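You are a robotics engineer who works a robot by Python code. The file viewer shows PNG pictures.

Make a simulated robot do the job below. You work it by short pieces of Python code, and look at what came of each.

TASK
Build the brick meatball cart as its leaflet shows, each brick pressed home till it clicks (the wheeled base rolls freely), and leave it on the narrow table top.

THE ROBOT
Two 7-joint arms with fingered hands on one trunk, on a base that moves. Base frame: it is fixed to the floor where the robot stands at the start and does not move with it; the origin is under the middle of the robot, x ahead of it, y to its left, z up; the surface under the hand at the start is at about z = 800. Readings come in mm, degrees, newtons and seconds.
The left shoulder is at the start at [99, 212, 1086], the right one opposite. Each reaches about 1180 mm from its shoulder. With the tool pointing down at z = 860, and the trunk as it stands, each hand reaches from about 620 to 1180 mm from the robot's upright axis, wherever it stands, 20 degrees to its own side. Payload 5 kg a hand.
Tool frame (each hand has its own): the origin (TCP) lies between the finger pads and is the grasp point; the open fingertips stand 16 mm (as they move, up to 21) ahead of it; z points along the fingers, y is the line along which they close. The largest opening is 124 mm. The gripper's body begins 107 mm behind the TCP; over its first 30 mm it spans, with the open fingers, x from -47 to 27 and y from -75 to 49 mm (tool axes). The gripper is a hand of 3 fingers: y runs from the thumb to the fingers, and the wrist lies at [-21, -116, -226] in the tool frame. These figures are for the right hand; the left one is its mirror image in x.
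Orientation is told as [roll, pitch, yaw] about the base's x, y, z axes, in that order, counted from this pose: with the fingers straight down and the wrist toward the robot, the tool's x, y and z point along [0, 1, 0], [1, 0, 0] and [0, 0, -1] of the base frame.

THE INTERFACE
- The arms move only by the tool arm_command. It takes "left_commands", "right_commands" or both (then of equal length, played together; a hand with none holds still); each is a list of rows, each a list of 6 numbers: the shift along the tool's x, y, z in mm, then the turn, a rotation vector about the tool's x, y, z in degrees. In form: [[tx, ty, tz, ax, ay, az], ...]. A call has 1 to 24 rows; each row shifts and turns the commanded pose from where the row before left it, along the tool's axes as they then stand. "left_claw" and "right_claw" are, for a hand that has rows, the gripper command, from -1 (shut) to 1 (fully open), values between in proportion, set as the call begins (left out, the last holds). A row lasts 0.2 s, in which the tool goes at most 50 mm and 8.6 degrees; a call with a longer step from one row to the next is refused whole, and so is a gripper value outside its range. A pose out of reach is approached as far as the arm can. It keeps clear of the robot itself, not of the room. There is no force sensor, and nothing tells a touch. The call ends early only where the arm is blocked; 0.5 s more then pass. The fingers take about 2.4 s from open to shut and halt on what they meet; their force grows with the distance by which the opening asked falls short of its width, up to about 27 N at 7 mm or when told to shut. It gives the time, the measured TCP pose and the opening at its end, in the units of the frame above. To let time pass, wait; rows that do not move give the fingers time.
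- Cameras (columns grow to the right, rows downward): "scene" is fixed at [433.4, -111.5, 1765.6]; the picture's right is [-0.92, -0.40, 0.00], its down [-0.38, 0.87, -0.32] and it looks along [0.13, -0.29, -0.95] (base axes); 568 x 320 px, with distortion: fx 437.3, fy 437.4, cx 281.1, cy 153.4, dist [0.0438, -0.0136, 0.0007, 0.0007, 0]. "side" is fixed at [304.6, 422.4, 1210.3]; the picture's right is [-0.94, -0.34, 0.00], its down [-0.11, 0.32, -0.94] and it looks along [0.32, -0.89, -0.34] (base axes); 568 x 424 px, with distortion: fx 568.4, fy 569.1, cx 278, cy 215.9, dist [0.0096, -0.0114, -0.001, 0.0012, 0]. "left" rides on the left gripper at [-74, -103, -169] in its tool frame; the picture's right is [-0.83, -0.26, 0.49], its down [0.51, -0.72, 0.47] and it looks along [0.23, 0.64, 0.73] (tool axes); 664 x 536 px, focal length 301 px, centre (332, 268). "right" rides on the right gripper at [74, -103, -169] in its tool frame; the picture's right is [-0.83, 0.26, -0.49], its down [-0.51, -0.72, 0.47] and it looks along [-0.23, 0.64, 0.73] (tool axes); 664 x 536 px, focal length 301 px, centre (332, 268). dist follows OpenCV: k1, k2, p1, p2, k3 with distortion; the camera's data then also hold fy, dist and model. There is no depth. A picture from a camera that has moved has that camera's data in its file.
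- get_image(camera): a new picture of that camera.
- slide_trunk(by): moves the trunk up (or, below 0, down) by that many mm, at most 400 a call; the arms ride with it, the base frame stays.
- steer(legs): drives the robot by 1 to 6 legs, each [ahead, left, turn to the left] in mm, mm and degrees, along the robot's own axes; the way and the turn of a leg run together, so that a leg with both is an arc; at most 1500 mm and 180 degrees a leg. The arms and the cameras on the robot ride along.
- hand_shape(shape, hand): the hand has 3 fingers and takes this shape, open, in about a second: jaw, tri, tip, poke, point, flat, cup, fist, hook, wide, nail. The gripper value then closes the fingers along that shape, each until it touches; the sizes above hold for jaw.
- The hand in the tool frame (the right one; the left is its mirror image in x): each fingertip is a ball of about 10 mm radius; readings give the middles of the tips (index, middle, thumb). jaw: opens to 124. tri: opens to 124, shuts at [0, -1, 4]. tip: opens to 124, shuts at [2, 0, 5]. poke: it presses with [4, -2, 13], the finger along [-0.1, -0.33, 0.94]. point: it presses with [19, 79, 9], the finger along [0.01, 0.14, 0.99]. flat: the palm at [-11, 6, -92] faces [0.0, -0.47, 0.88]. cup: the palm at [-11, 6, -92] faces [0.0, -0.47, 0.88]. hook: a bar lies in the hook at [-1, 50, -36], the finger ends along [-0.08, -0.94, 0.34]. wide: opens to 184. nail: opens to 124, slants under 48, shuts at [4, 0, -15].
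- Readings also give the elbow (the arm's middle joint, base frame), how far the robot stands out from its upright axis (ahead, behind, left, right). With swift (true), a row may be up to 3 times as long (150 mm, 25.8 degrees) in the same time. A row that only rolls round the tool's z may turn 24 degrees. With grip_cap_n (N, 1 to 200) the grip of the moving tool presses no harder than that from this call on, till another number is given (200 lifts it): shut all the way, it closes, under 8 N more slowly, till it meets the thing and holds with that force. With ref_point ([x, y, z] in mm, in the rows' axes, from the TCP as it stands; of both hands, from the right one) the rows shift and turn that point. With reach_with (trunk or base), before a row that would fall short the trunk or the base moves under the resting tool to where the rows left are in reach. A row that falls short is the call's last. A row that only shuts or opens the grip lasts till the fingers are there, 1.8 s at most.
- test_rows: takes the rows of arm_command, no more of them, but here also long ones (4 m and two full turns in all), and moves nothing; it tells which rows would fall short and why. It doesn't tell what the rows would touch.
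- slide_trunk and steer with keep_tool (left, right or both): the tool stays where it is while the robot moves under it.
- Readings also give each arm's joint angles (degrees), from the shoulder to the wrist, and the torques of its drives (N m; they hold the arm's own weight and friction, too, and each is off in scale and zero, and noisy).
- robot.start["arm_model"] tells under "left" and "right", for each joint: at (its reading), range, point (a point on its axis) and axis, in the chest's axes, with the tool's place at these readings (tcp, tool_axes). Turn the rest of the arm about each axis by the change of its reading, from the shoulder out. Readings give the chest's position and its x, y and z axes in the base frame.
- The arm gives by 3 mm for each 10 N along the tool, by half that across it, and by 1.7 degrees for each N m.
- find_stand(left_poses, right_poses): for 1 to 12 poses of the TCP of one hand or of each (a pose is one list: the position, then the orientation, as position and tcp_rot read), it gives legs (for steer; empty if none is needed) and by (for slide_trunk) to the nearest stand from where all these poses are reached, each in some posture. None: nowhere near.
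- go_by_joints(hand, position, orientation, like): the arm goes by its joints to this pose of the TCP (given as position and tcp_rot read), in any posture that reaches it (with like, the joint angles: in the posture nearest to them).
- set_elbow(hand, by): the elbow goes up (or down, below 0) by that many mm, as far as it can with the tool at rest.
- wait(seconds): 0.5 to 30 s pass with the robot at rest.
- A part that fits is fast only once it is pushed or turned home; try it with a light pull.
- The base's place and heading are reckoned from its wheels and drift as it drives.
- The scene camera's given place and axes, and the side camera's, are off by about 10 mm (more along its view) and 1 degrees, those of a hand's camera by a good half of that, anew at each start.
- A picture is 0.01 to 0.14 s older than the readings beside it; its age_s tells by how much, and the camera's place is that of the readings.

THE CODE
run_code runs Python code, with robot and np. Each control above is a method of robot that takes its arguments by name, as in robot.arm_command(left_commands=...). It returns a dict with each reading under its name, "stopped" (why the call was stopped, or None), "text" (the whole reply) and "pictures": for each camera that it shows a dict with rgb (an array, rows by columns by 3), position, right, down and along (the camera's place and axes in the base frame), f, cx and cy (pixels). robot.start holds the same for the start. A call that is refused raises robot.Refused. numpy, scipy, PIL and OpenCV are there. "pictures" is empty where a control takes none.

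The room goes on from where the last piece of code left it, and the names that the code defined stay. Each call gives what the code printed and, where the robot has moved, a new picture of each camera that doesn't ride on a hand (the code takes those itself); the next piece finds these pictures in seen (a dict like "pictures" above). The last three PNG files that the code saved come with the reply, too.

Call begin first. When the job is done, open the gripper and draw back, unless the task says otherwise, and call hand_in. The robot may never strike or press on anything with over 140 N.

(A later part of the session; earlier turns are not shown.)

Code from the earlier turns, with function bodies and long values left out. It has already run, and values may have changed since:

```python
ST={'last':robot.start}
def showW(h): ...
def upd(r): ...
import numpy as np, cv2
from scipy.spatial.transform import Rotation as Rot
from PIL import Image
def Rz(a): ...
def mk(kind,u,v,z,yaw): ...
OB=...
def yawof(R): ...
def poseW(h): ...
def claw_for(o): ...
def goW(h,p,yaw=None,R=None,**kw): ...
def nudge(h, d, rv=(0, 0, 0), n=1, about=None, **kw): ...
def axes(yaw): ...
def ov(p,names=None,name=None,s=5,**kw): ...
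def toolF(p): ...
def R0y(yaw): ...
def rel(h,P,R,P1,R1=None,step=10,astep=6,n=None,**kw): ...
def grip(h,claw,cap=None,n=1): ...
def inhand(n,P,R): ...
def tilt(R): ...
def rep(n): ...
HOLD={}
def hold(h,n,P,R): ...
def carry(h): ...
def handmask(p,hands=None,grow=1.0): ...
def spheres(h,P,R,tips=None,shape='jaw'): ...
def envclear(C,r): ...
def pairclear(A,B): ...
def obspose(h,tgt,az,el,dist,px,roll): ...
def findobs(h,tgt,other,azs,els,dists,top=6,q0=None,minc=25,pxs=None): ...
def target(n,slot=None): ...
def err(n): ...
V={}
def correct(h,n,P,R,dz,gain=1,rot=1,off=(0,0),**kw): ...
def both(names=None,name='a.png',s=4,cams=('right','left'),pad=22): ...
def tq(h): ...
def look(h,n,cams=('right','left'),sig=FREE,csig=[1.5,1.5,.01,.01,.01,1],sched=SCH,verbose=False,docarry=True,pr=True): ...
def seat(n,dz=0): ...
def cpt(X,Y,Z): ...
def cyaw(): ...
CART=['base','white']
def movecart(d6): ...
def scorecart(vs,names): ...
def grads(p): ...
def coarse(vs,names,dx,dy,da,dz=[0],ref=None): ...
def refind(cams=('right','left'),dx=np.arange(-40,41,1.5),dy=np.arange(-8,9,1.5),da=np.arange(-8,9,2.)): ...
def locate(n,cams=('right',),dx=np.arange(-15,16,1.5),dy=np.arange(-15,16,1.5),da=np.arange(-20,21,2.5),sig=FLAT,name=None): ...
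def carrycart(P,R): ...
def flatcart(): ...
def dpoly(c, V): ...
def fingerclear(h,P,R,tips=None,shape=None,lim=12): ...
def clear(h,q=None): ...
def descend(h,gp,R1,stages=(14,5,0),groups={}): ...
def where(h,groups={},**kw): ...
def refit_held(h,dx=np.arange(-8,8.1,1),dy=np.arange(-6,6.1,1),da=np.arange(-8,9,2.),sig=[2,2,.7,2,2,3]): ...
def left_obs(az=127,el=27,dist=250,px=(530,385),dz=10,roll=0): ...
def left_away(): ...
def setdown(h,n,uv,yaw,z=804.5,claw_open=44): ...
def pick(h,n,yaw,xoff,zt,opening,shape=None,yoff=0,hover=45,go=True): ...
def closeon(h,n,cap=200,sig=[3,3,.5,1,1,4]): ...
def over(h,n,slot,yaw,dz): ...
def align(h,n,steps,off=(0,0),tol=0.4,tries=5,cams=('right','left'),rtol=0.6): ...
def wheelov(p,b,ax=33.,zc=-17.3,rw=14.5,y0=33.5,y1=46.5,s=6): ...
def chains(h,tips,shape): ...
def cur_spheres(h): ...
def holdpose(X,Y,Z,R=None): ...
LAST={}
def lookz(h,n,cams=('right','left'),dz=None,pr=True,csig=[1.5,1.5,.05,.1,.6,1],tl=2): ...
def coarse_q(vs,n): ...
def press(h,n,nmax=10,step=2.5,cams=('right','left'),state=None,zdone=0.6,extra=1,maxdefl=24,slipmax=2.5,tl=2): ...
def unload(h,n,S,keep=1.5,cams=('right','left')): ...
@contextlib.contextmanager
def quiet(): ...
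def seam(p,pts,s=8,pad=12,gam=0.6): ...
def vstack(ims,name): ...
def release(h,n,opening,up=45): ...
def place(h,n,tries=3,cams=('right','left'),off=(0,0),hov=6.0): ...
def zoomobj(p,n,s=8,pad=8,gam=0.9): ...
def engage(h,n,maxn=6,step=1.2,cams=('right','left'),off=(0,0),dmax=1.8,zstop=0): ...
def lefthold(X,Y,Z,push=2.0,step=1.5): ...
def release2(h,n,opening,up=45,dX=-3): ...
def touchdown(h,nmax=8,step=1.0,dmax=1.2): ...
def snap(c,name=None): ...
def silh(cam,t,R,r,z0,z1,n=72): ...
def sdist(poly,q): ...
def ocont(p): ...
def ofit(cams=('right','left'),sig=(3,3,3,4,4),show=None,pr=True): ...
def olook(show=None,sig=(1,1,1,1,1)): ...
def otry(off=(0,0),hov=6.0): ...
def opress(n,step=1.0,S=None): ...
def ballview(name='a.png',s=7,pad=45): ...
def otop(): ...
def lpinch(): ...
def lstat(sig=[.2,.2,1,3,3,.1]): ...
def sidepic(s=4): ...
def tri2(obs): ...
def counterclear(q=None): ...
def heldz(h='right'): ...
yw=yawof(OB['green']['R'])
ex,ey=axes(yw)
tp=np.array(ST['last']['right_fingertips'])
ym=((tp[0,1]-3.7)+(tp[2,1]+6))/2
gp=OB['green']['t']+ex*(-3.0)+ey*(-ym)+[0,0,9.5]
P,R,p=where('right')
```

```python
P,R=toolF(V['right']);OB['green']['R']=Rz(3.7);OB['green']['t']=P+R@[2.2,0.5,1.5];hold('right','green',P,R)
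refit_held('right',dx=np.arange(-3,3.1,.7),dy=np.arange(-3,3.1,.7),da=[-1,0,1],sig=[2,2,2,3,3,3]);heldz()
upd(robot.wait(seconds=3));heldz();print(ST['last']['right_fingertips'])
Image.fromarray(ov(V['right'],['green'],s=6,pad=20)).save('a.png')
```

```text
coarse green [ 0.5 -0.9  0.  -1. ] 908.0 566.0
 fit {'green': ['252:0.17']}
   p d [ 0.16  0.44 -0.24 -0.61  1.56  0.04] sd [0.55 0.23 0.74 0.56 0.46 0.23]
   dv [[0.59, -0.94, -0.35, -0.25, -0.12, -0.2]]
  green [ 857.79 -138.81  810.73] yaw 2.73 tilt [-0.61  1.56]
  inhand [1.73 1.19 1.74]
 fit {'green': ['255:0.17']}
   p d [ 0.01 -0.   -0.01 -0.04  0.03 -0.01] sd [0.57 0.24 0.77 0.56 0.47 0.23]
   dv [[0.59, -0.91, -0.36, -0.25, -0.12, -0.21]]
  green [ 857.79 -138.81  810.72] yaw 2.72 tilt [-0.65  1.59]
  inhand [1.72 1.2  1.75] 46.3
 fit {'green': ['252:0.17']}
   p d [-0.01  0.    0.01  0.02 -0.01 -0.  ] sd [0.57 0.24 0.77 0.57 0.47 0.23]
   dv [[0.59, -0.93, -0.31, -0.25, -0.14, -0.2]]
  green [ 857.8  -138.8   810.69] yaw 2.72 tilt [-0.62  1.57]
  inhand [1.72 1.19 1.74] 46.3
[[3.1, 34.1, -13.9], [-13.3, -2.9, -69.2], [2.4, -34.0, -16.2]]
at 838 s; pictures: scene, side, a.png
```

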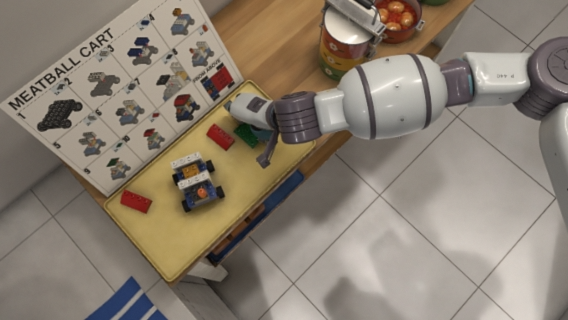

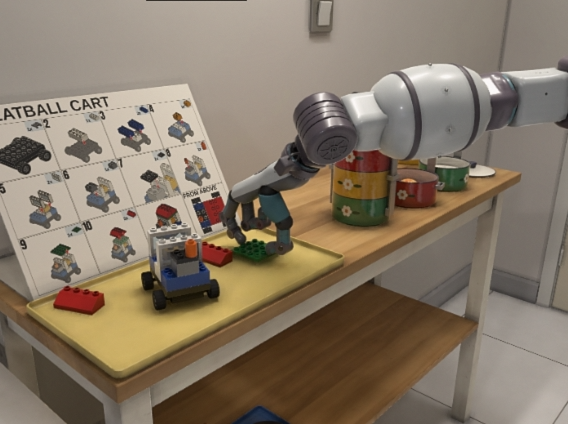

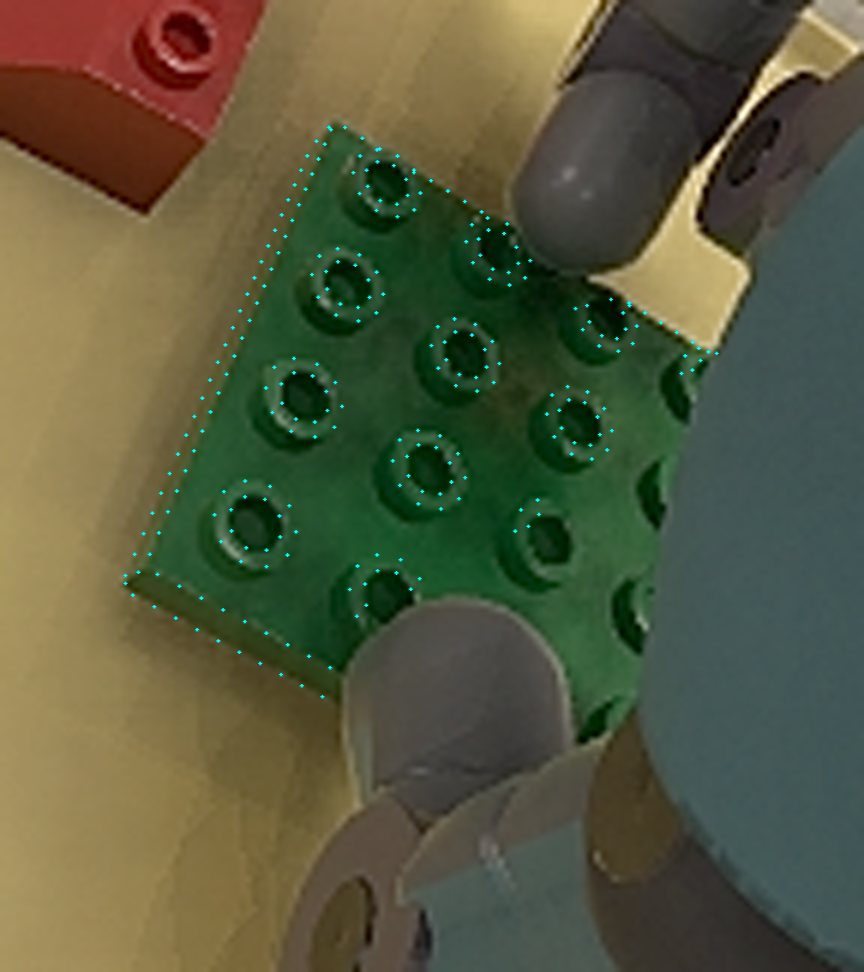

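```python
def left_obs2(az=127,el=27,dist=250,px=(530,385),dz=45,roll=0,X=0):
    OP,OR=obspose('left',cpt(X,0,dz),az,el,dist,px,roll)
    P0,R0_=poseW('left');q=np.array(ST['last']['left_joint angles'],float)
    pts=[OP+[-50,110,70],OP] if np.linalg.norm(P0-OP)>120 else [OP]
    for pt in pts:
        for k in (0.5,1):
            Pm=poseW('left')[0];Rm=poseW('left')[1];Rk=Rot.from_rotvec(Rot.from_matrix(OR@Rm.T).as_rotvec()*k).as_matrix()@Rm
            goW('left',Pm+(pt-Pm)*k,R=Rk);cc=counterclear()
            if cc<60:print('LOW ELBOW',cc);showW('left');return
    showW('left');print('counter',counterclear(),'pair',pairclear(cur_spheres('left'),cur_spheres('right')).round())
left_obs2(dz=45,X=5)
nudge('right',[0,0,60],n=6);nudge('right',[0,0,60],n=5);heldz()
goW('right',[858,-50,935],35)
over('right','green','green',cyaw()+1,30)
P,R=look('right','green')
both(['green','win1','win2','orange'],'a.png',s=4)
```

```text
left t 843.4 W [905.18 153.14 940.7 ] [-33.5 -44.1  -8.8] open 4.7 q [91, 53, -55, 100, 51, -13, 43] elb [363. 576. 927.]
counter 146 pair 236.0
 fit {'green': ['257:0.16']}
   p d [ 0.44  0.36 -0.26  0.65 -0.72 -0.06] sd [0.55 0.22 0.76 0.58 0.47 0.25]
   dv [[0.37, -1.8, 0.25, -0.07, -0.04, -0.04]]
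  green [ 859.46 -139.02  930.32] yaw 2.9 tilt [0.23 0.81]
  inhand [2.05 1.66 2.  ] 46.1
right t 849.3 W [859.95  30.31 924.8 ] [ 0.  -0.1 69.5] open 46.1 q [127, 28, -83, 79, 102, -62, -21] elb [ 535. -405. 1096.]
[109. 193.]
green err [-0.75 -2.55 30.06] rot [-0.72  0.96  0.91] sd 0.19,0.33 | cart [844.51  40.04 836.3 ] -21.49 tool [858.88  29.79 926.  ] inhand [1.85 1.76 2.04]
at 849 s; pictures: scene, side, a.png
```

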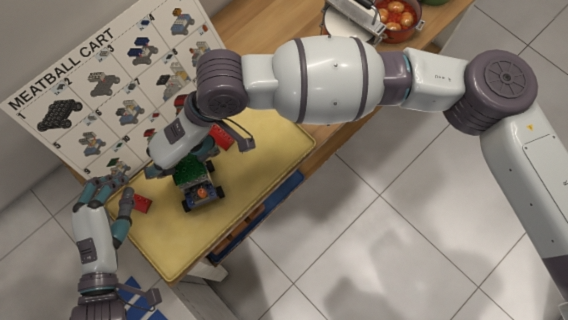

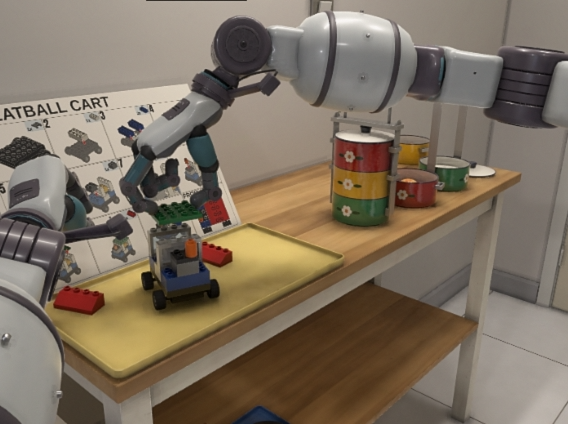

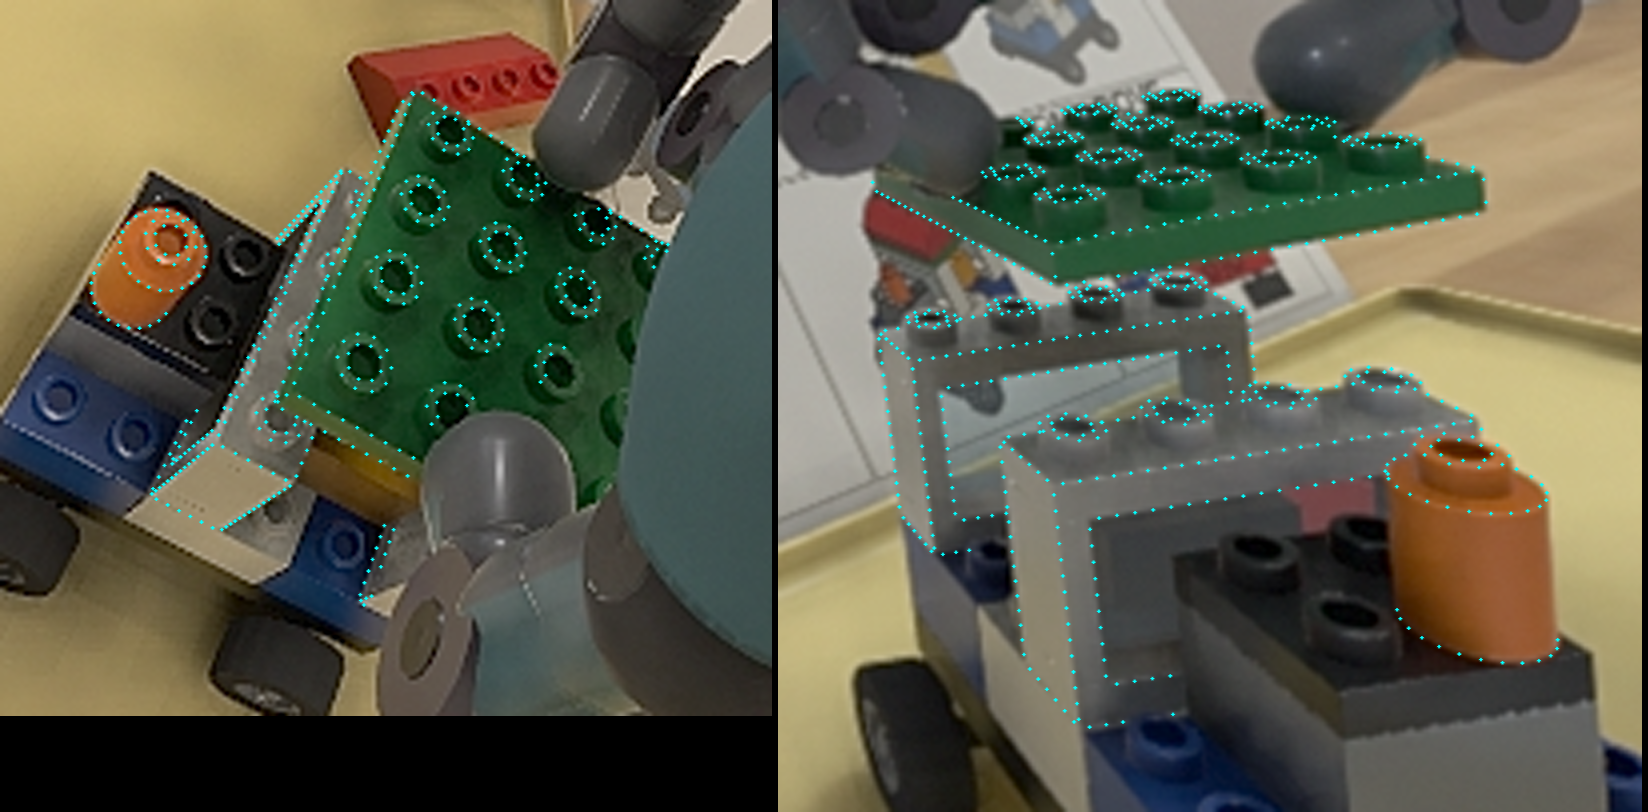

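```python
P,R=align('right','green',[14,6.8],tol=0.35,tries=7,rtol=0.4)
ok=place('right','green');print(ok)
both(['green','win1','win2'],'a.png',s=4)
```

```text
green err [-0.75 -2.55 30.05] rot [-0.7   0.98  0.9 ] sd 0.19,0.33 | cart [844.52  40.04 836.3 ] -21.50 tool [858.89  29.78 926.  ] inhand [1.85 1.76 2.04]
green err [ 0.08 -0.08 13.93] rot [-0.27  0.33  0.13] sd 0.18,0.31 | cart [844.38  40.02 836.3 ] -21.52 tool [860.4   31.78 909.77] inhand [1.87 1.7  1.93]
green err [ 0.06 -0.28  6.25] rot [-0.13  0.13 -0.  ] sd 0.17,0.31 | cart [844.42  40.02 836.3 ] -21.50 tool [860.37  31.66 901.98] inhand [1.85 1.64 1.82]
green err [-0.39 -0.37  5.02] rot [-0.25  0.2   0.01] sd 0.17,0.31 | cart [844.45  40.04 836.3 ] -21.49 tool [860.03  31.79 900.7 ] inhand [1.92 1.59 1.78]
green err [0.17 0.3  3.9 ] rot [-0.02  0.17  0.09] sd 0.17,0.32 | cart [844.35  40.17 836.3 ] -21.55 tool [860.66  32.31 899.66] inhand [1.88 1.61 1.85]
green err [0.14 0.25 3.89] rot [-0.    0.33  0.14] sd 0.17,0.31 | cart [844.3   40.12 836.3 ] -21.53 tool [860.62  32.27 899.61] inhand [1.93 1.57 1.81]
green err [0.1  0.21 3.51] rot [0.34 0.02 0.1 ] sd 0.17,0.32 | cart [843.96  40.18 836.3 ] -21.53 tool [860.19  32.24 899.05] inhand [1.9  1.64 1.64]
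  engaged: defl 2.1
  captured
True
at 853 s; pictures: scene, side, a.png
```

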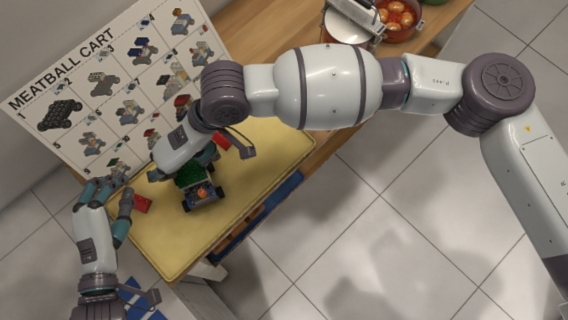

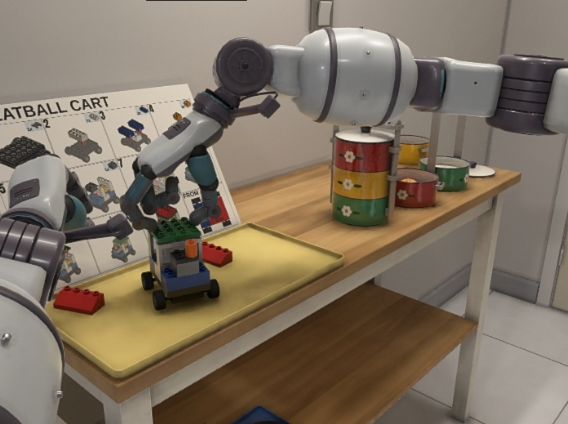

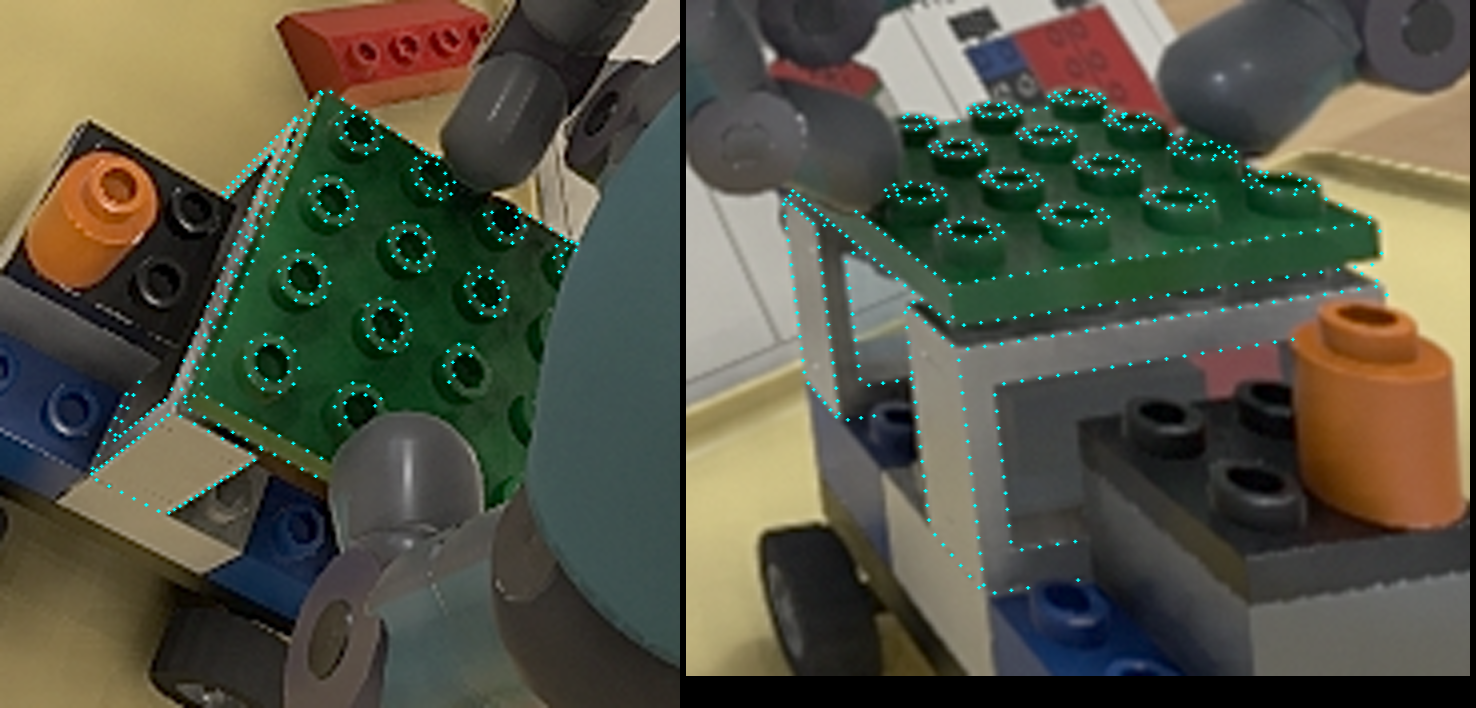

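```python
LAST['green']=(err('green')[0],np.zeros(3))
S=press('right','green',nmax=1,step=2.0,zdone=0.5,extra=1,maxdefl=14,slipmax=3.5)
grip('right',-1,10,1)
S=press('right','green',nmax=3,step=2.0,state=S,zdone=0.5,extra=1,maxdefl=14,slipmax=3.5)
both(['green','win1','win2'],'a.png',s=4)
```

```text
green z 3.49 xy [0.04 0.06] rot [-0.02  0.2   0.03] sd 0.10 | cart [843.51  40.37 836.3 ] -21.52 tilt [0.   0.05] tool [859.82  32.34 898.47] [2.05 1.55 1.07]
     defl 1.4 dtq -2.3 [[2.2, 34.1, -15.3], [2.2, -33.6, -16.1]]
 grip 46.2 [[2.2, 34.1, -15.3], [-12.5, -3.3, -70.2], [2.2, -33.6, -16.1]]
green z 3.39 xy [0.05 0.07] rot [-0.42  0.13 -0.02] sd 0.10 | cart [844.53  39.94 836.31] -21.55 tilt [0.01 0.08] tool [860.69  32.01 898.46] [1.84 1.52 1.17]
     defl 3.4 dtq -6.5 [[2.2, 34.1, -15.3], [2.2, -33.6, -16.1]]
green z 3.29 xy [0.05 0.05] rot [-0.68  0.13 -0.02] sd 0.10 | cart [844.    40.19 836.31] -21.52 tilt [0.02 0.09] tool [860.17  32.19 898.22] [1.85 1.57 1.03]
     defl 5.2 dtq -9.4 [[2.2, 34.1, -15.3], [2.2, -33.6, -16.1]]
green z 3.05 xy [0.03 0.07] rot [-0.64 -0.17 -0.01] sd 0.10 | cart [844.09  40.06 836.31] -21.54 tilt [0.02 0.1 ] tool [860.21  32.05 897.73] [1.81 1.61 0.78]
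     defl 6.7 dtq -13.0 [[2.2, 34.1, -15.3], [1.6, -34.2, -16.9]]
at 856 s; pictures: scene, side, a.png
```

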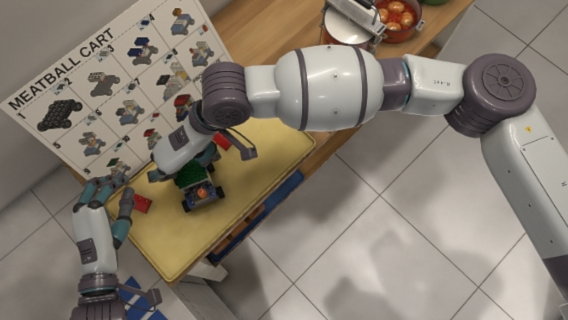

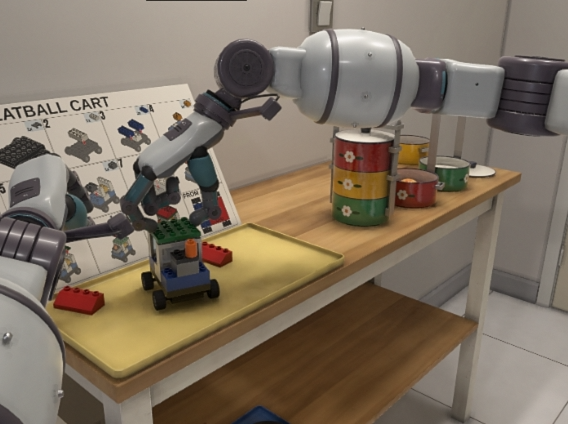

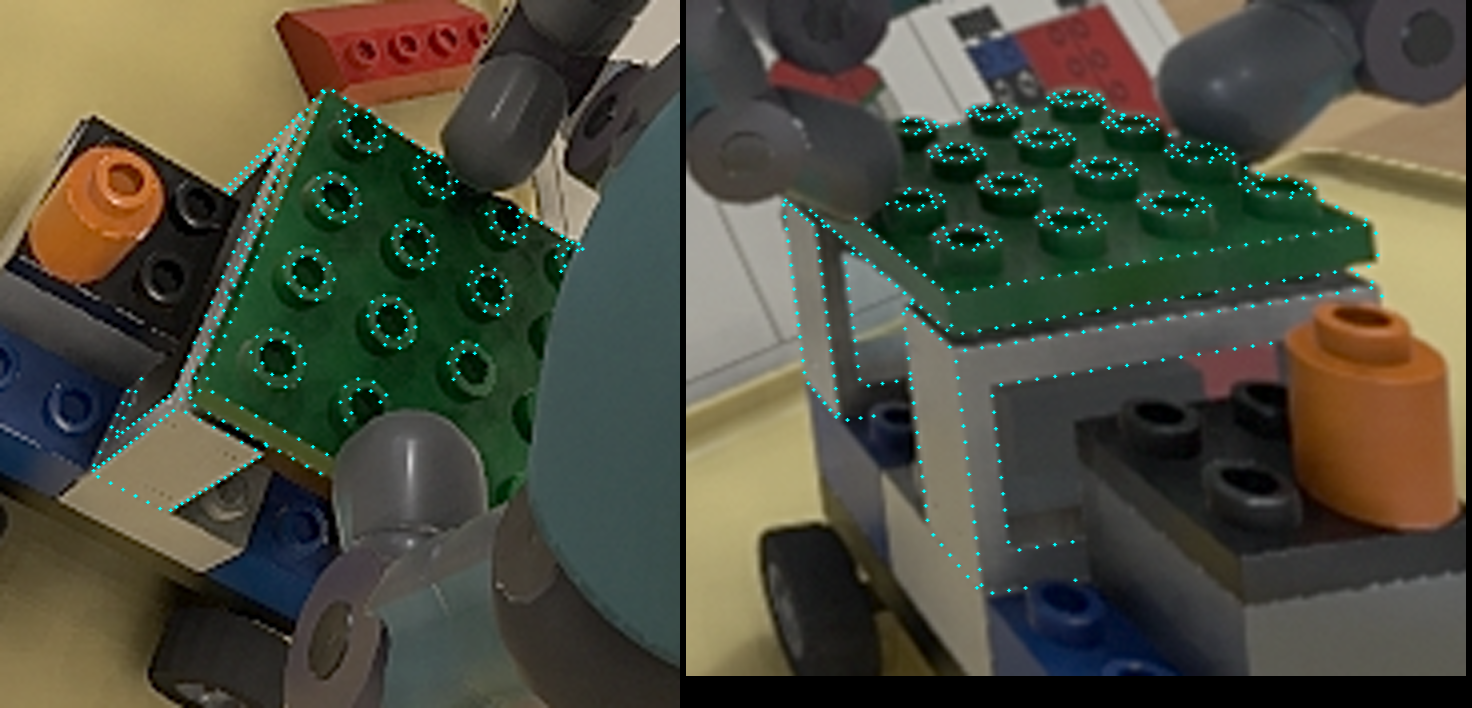

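```python
S=press('right','green',nmax=6,step=2.0,state=S,zdone=0.5,extra=1,maxdefl=15,slipmax=4)
both(['green','win1','win2'],'a.png',s=4)
```

```text
green z 2.21 xy [0.05 0.07] rot [-0.75 -1.61 -0.07] sd 0.10 | cart [844.01  40.13 836.31] -21.51 tilt [0.03 0.12] tool [859.99  32.18 896.66] [1.62 1.61 0.55]
     defl 7.6 dtq -13.9 [[2.2, 34.1, -15.3], [1.6, -34.2, -16.9]]
green z 2.15 xy [0.05 0.06] rot [-0.77 -1.56 -0.08] sd 0.11 | cart [844.54  39.95 836.32] -21.51 tilt [0.04 0.13] tool [860.5   31.95 896.61] [1.6  1.66 0.56]
     defl 9.6 dtq -16.7 [[2.6, 34.8, -14.8], [1.6, -34.2, -16.9]]
green z 1.61 xy [0.05 0.06] rot [-0.72 -1.45 -0.06] sd 0.10 | cart [844.2   40.11 836.32] -21.54 tilt [0.04 0.14] tool [860.14  32.02 895.97] [1.6  1.73 0.47]
     defl 10.9 dtq -17.9 [[2.6, 34.8, -14.8], [1.6, -34.2, -16.9]]
green z 0.58 xy [0.07 0.02] rot [-0.31 -0.08 -0.08] sd 0.10 | cart [843.74  40.21 836.33] -21.51 tilt [0.04 0.15] tool [859.94  32.08 894.61] [1.83 1.66 0.14]
     defl 11.6 dtq -22.1 [[2.6, 34.8, -14.8], [1.6, -34.2, -16.9]]
green z 0.42 xy [0.05 0.01] rot [-0.2   0.22 -0.05] sd 0.10 | cart [844.09  40.1  836.33] -21.50 tilt [0.04 0.15] tool [860.33  31.93 894.34] [1.89 1.68 0.03]
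     defl 13.3 dtq -23.0 [[2.6, 34.8, -14.8], [1.6, -34.2, -16.9]]
green z 0.23 xy [0.03 0.03] rot [ 0.03  0.38 -0.01] sd 0.10 | cart [843.42  40.47 836.33] -21.57 tilt [0.04 0.16] tool [859.7   32.32 893.97] [ 1.92  1.66 -0.15]
     defl 14.9 dtq -25.7 [[3.5, 34.8, -16.2], [1.6, -34.2, -16.9]]
at 859 s; pictures: scene, side, a.png
```

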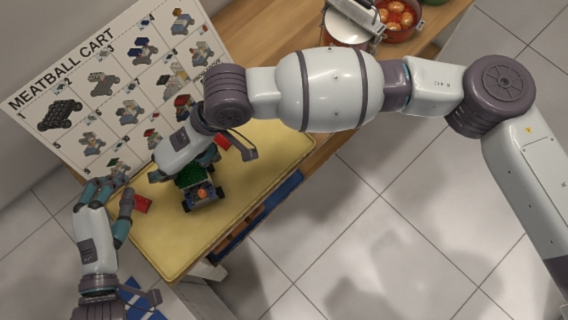

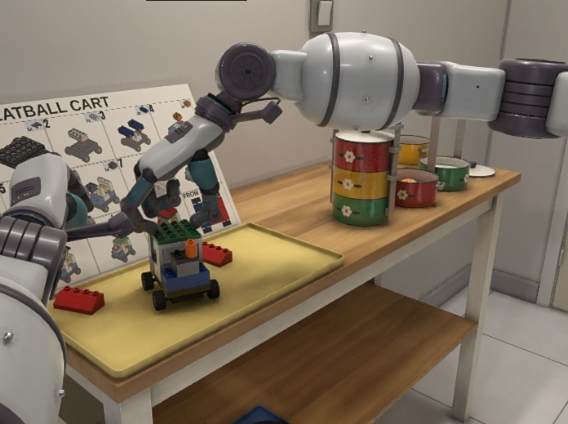

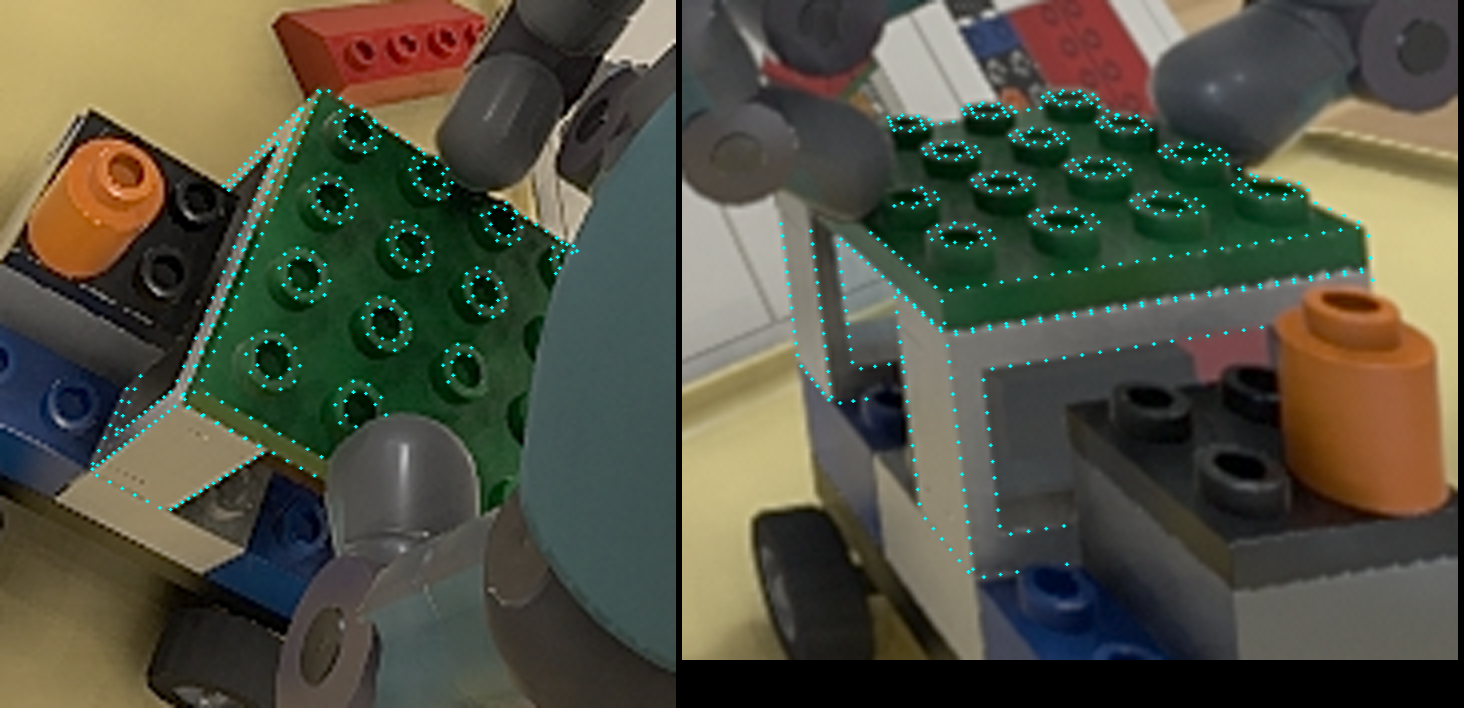

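```python
S=press('right','green',nmax=2,step=2.0,state=S,zdone=0.5,extra=9,maxdefl=20,slipmax=4)
S['pre']=2.1
unload('right','green',S,keep=2.0)
grip('right',claw_for(50.5),200,2);HOLD.pop('right');nudge('right',[0,0,45],n=5)
seat('green');CART.append('green');flatcart();P,R=look('right','green');flatcart()
Image.fromarray(seam(V['left'],[(-16,32,57.6),(48,32,57.6),(-16,-32,57.6),(48,-32,66)],s=8,pad=15)).save('b.png')
both(CART,'a.png',s=3)
```

```text
green z 0.26 xy [0.03 0.03] rot [ 0.04  0.32 -0.04] sd 0.10 | cart [843.46  40.46 836.33] -21.56 tilt [0.05 0.18] tool [859.75  32.23 893.79] [ 1.93  1.73 -0.36]
     defl 16.8 dtq -30.3 [[3.5, 34.8, -16.2], [1.6, -34.2, -16.9]]
green z 0.27 xy [0.04 0.03] rot [ 0.07  0.38 -0.02] sd 0.11 | cart [843.54  40.49 836.34] -21.53 tilt [0.04 0.2 ] tool [859.81  32.14 893.61] [ 1.95  1.87 -0.54]
     defl 18.6 dtq -31.8 [[3.5, 34.8, -16.2], [1.6, -34.2, -16.9]]
green z 0.26 xy [0.03 0.04] rot [ 0.12  0.34 -0.02] sd 0.10 | cart [845.36  39.72 836.34] -21.51 tilt [0.04 0.2 ] tool [861.77  32.07 895.18] [1.85 1.17 1.01]
 grip 50.1 [[2.6, 34.2, -11.7], [-12.5, -3.3, -70.2], [2.0, -35.8, -14.2]]
green err [0.3  0.17 0.07] rot [0.25 0.27 0.02] sd 0.16,0.34 | cart [846.51  39.29 836.3 ] -21.58 tool [861.52  32.64 936.73]
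at 864 s; pictures: scene, side, b.png, a.png
```

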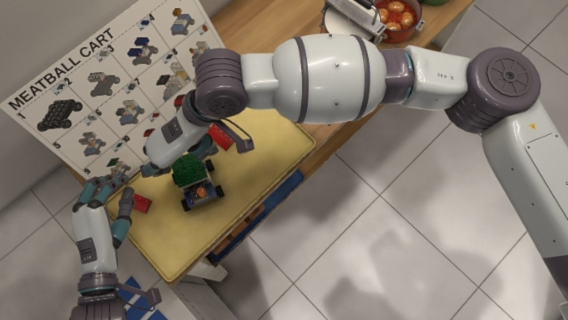

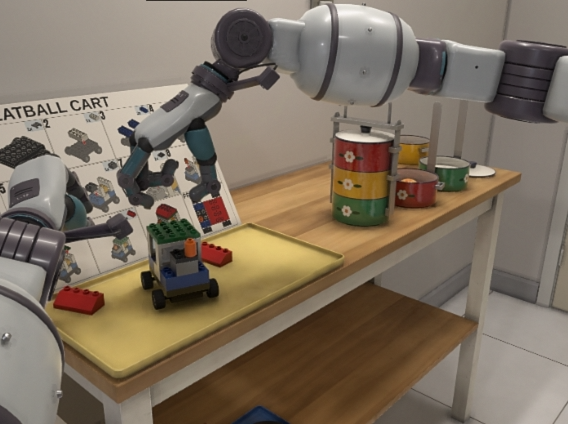

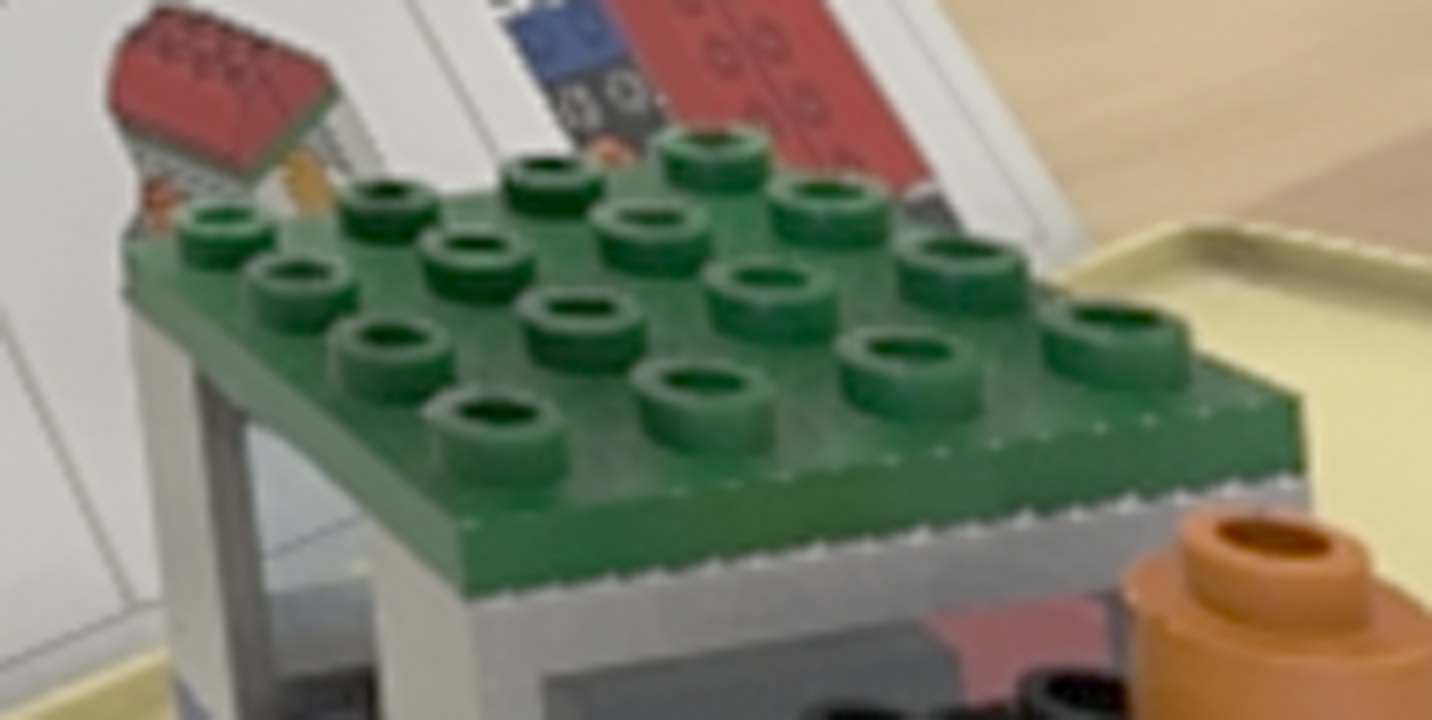

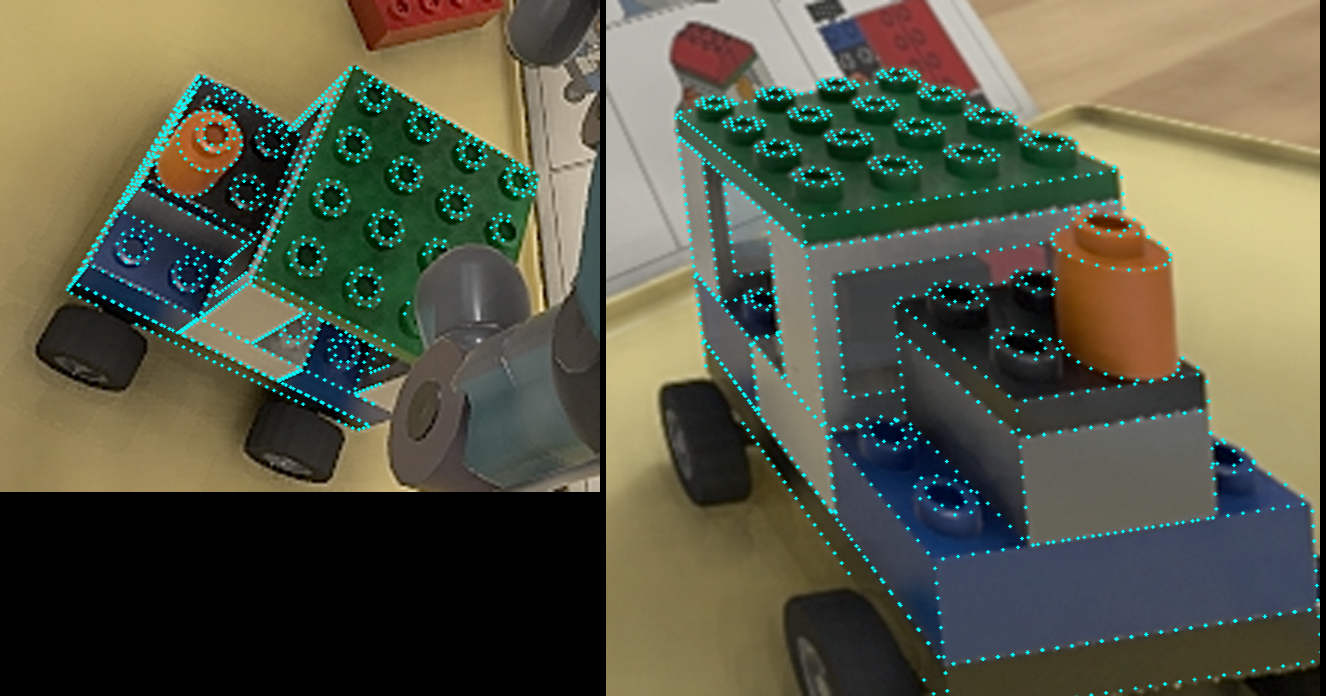

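```python
goW('right',[880,-40,950],25)
upd(robot.hand_shape(shape='tip',hand='right'))
yw=yawof(OB['red2']['R']);print(yw)
gp=pick('right','red2',yw,-1.8,16.8,77,'tip',yoff=-1.0,hover=55)
yw=yawof(OB['red2']['R'])
P,R=descend('right',gp,R0y(yw),stages=(22,7,0))
print(R.T@(OB['red2']['t']-P))
both(['red2'],'a.png',cams=('right',),s=5,pad=40)
```

```text
5.875028914090423
 grip 77.9 [[0.6, 47.6, 4.5], [-13.8, -5.3, -57.2], [0.5, -49.9, 3.8]]
right t 872.3 W [899.49 -76.4  866.4 ] [-0.2 -0.2  5.5] open 77.9 q [132, 35, -98, 91, 63, -63, 59] elb [ 513. -453. 1125.]
 coarse red2 [0. 1. 0. 0.] 1309.0 963.0
 fit {'red2': ['190:0.15']}
   red2 d [ 0.02 -0.45 -0.   -0.   -0.    0.06] sd [0.15 0.11 0.01 0.01 0.01 0.25]
   dv [[-0.59, -1.55, -1.09, -0.07, -0.19, -0.1]]
  red2 [898.97 -73.23 804.46] yaw 5.93 tilt [-0. -0.]
  clear: thumb0:red2 8.1,floor 2.0 | index0:red2 4.8,rim 5.6,floor 2.3 | index1:red2 9.0,rim 5.3 | index2:rim 11.3 | middle0:floor 64.0
 at [897.64 -74.51 821.37] [ 0.25 -0.02  5.98] want [898.16 -75.13 821.26] [ 88. 136.]
[ 1.06  1.45 16.92]
at 875 s; pictures: scene, side, a.png
```

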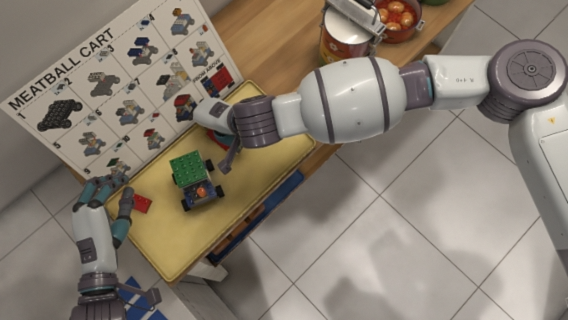

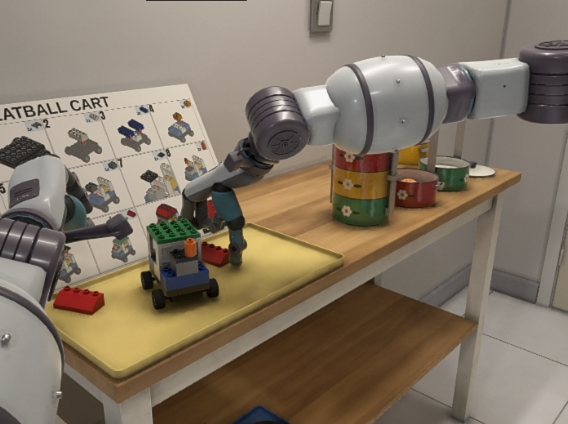

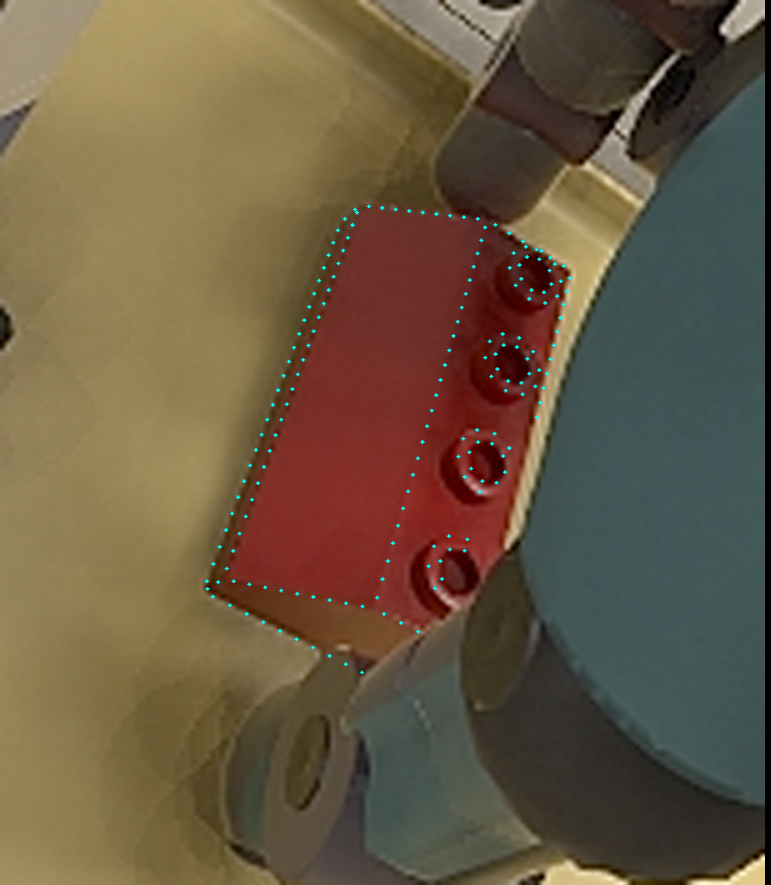

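```python
ex,ey=axes(yw);nudge('right',ex*(-0.9)+[0,0,-0.5])
closeon('right','red2')
nudge('right',[0,0,20],n=4);nudge('right',[0,0,105],n=5)
refit_held('right',dx=[-1,0,1],dy=[-1,0,1],da=[0]);print(ST['last']['right_fingertips'])
goW('right',[870,-10,955],45)
over('right','red2','redF',cyaw(),32)
left_obs2(dz=58,X=5)
P,R=look('right','red2')
both(['green','red2','win1','win2','orange'],'a.png',s=4)
```

```text
grip 58.4 [[-0.1, 36.8, 5.0], [-12.7, -4.9, -65.6], [0.2, -42.5, 2.1]]
 grip 55.7 [[0.3, 36.0, 4.5], [-12.8, -3.1, -70.1], [0.7, -41.5, 3.7]]
 coarse red2 [-4.  0.  0.  0.] 850.0 426.0
 fit {'red2': ['156:0.22']}
   p d [ 0.5   0.17 -0.15  0.43  0.01  0.34] sd [0.38 0.21 0.43 0.62 0.51 0.29]
   dv [[0.8, 1.19, -1.79, -0.37, -0.14, -0.26]]
  red2 [896.27 -71.66 804.34] yaw 6.1 tilt [0.06 0.07]
  inhand [ 1.7  -1.38 15.79]
 coarse red2 [0. 0. 0. 0.] 899.0 799.0
 fit {'red2': ['157:0.18']}
   p d [ 0.38  0.18 -0.2   0.16 -0.35  0.25] sd [0.44 0.22 0.54 0.72 0.56 0.28]
   dv [[-0.82, -0.82, -1.08, -0.07, -0.09, -0.06]]
  red2 [896.37 -74.47 928.58] yaw 6.49 tilt [ 0.52 -0.21]
  inhand [ 1.84 -0.97 16.02]
[[0.3, 36.0, 4.5], [-12.8, -3.1, -70.1], [0.7, -41.5, 3.7]]
right t 884.9 W [848.53  39.4  947.8 ] [-0.2  0.2 68.9] open 54.5 q [130, 28, -85, 81, 103, -62, -18] elb [ 535. -404. 1118.]
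[124. 216.]
left t 886.7 W [908.65 151.34 956.3 ] [-32.9 -44.3  -9.1] open 4.7 q [95, 53, -56, 100, 51, -14, 44] elb [371. 575. 936.]
counter 153 pair 56.0
red2 err [-1.35 -2.73 33.04] rot [-0.19  0.67  0.47] sd 0.26,0.43 | cart [846.98  39.38 836.3 ] -21.58 tool [847.73  37.85 948.62] inhand [ 2.66 -1.5  15.28]
at 887 s; pictures: scene, side, a.png
```

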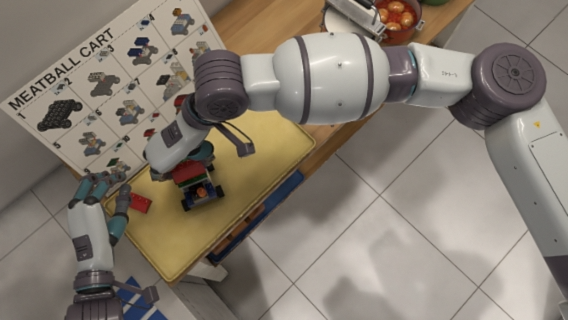

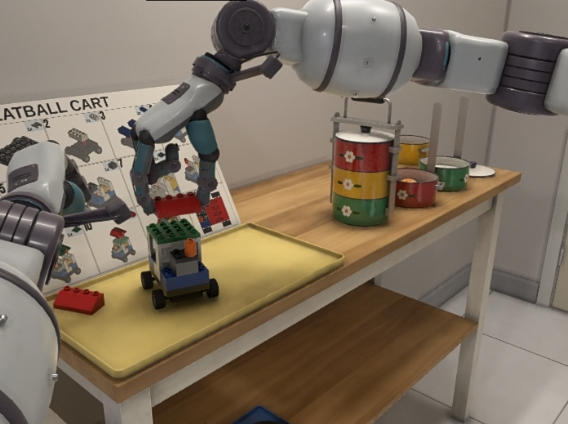

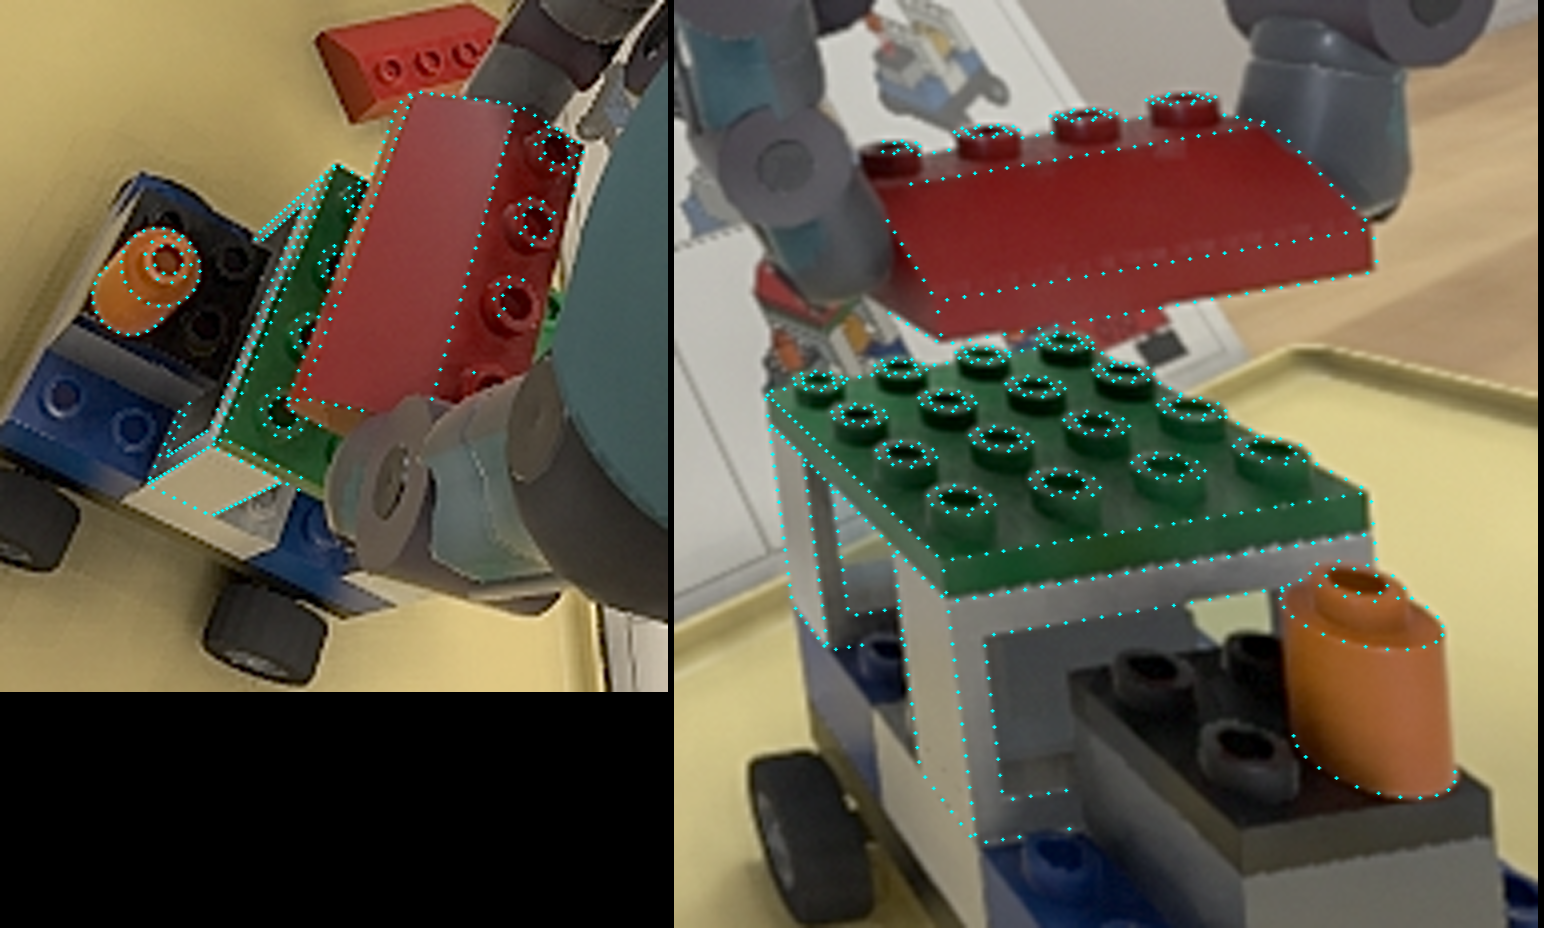

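```python
P,R=align('right','red2',[14,6.8],tol=0.35,tries=7,rtol=0.5)
ok=place('right','red2');print(ok)
both(['green','red2'],'a.png',s=4)
```

```text
red2 err [-1.36 -2.74 33.04] rot [-0.17  0.71  0.49] sd 0.26,0.43 | cart [846.96  39.38 836.3 ] -21.58 tool [847.71  37.84 948.61] inhand [ 2.68 -1.51 15.27]
red2 err [-1.56 -0.35 13.17] rot [-0.04 -0.09  0.07] sd 0.26,0.42 | cart [847.    39.58 836.3 ] -21.68 tool [848.09  40.28 928.97] inhand [ 2.52 -1.36 15.47]
red2 err [0.49 1.13 7.61] rot [ 0.14 -0.21  0.02] sd 0.26,0.43 | cart [846.84  39.51 836.3 ] -21.69 tool [850.27  40.77 923.51] inhand [ 2.46 -1.3  15.56]
red2 err [0.31 0.08 7.43] rot [ 0.24 -0.13  0.15] sd 0.26,0.42 | cart [847.11  39.46 836.31] -21.67 tool [850.07  39.85 923.25] inhand [ 2.48 -1.37 15.48]
red2 err [-0.18 -0.86  6.3 ] rot [ 0.16 -0.04  0.12] sd 0.26,0.43 | cart [846.93  39.58 836.31] -21.74 tool [849.05  39.23 922.22] inhand [ 2.48 -1.32 15.58]
red2 err [-0.81  0.04  4.75] rot [ 0.21 -0.47  0.11] sd 0.26,0.43 | cart [847.16  39.47 836.31] -21.61 tool [849.04  40.34 920.45] inhand [ 2.41 -1.46 15.36]
red2 err [0.15 0.22 3.55] rot [ 0.29 -0.32  0.3 ] sd 0.26,0.44 | cart [846.6   39.46 836.31] -21.78 tool [849.3   40.01 919.51] inhand [ 2.35 -1.29 15.61]
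red2 err [0.14 0.25 3.36] rot [0.28 0.04 0.31] sd 0.26,0.44 | cart [846.4   39.56 836.31] -21.78 tool [849.17  40.11 919.23] inhand [ 2.44 -1.28 15.52]
red2 err [0.16 0.22 3.23] rot [0.27 0.08 0.32] sd 0.26,0.43 | cart [846.12  39.72 836.31] -21.79 tool [848.97  40.24 918.93] inhand [ 2.47 -1.32 15.35]
red2 err [0.17 0.28 3.08] rot [0.24 0.33 0.29] sd 0.26,0.43 | cart [846.22  39.63 836.31] -21.77 tool [849.14  40.28 918.75] inhand [ 2.49 -1.41 15.32]
  engaged: defl 2.8
  captured
True
at 892 s; pictures: scene, side, a.png
```

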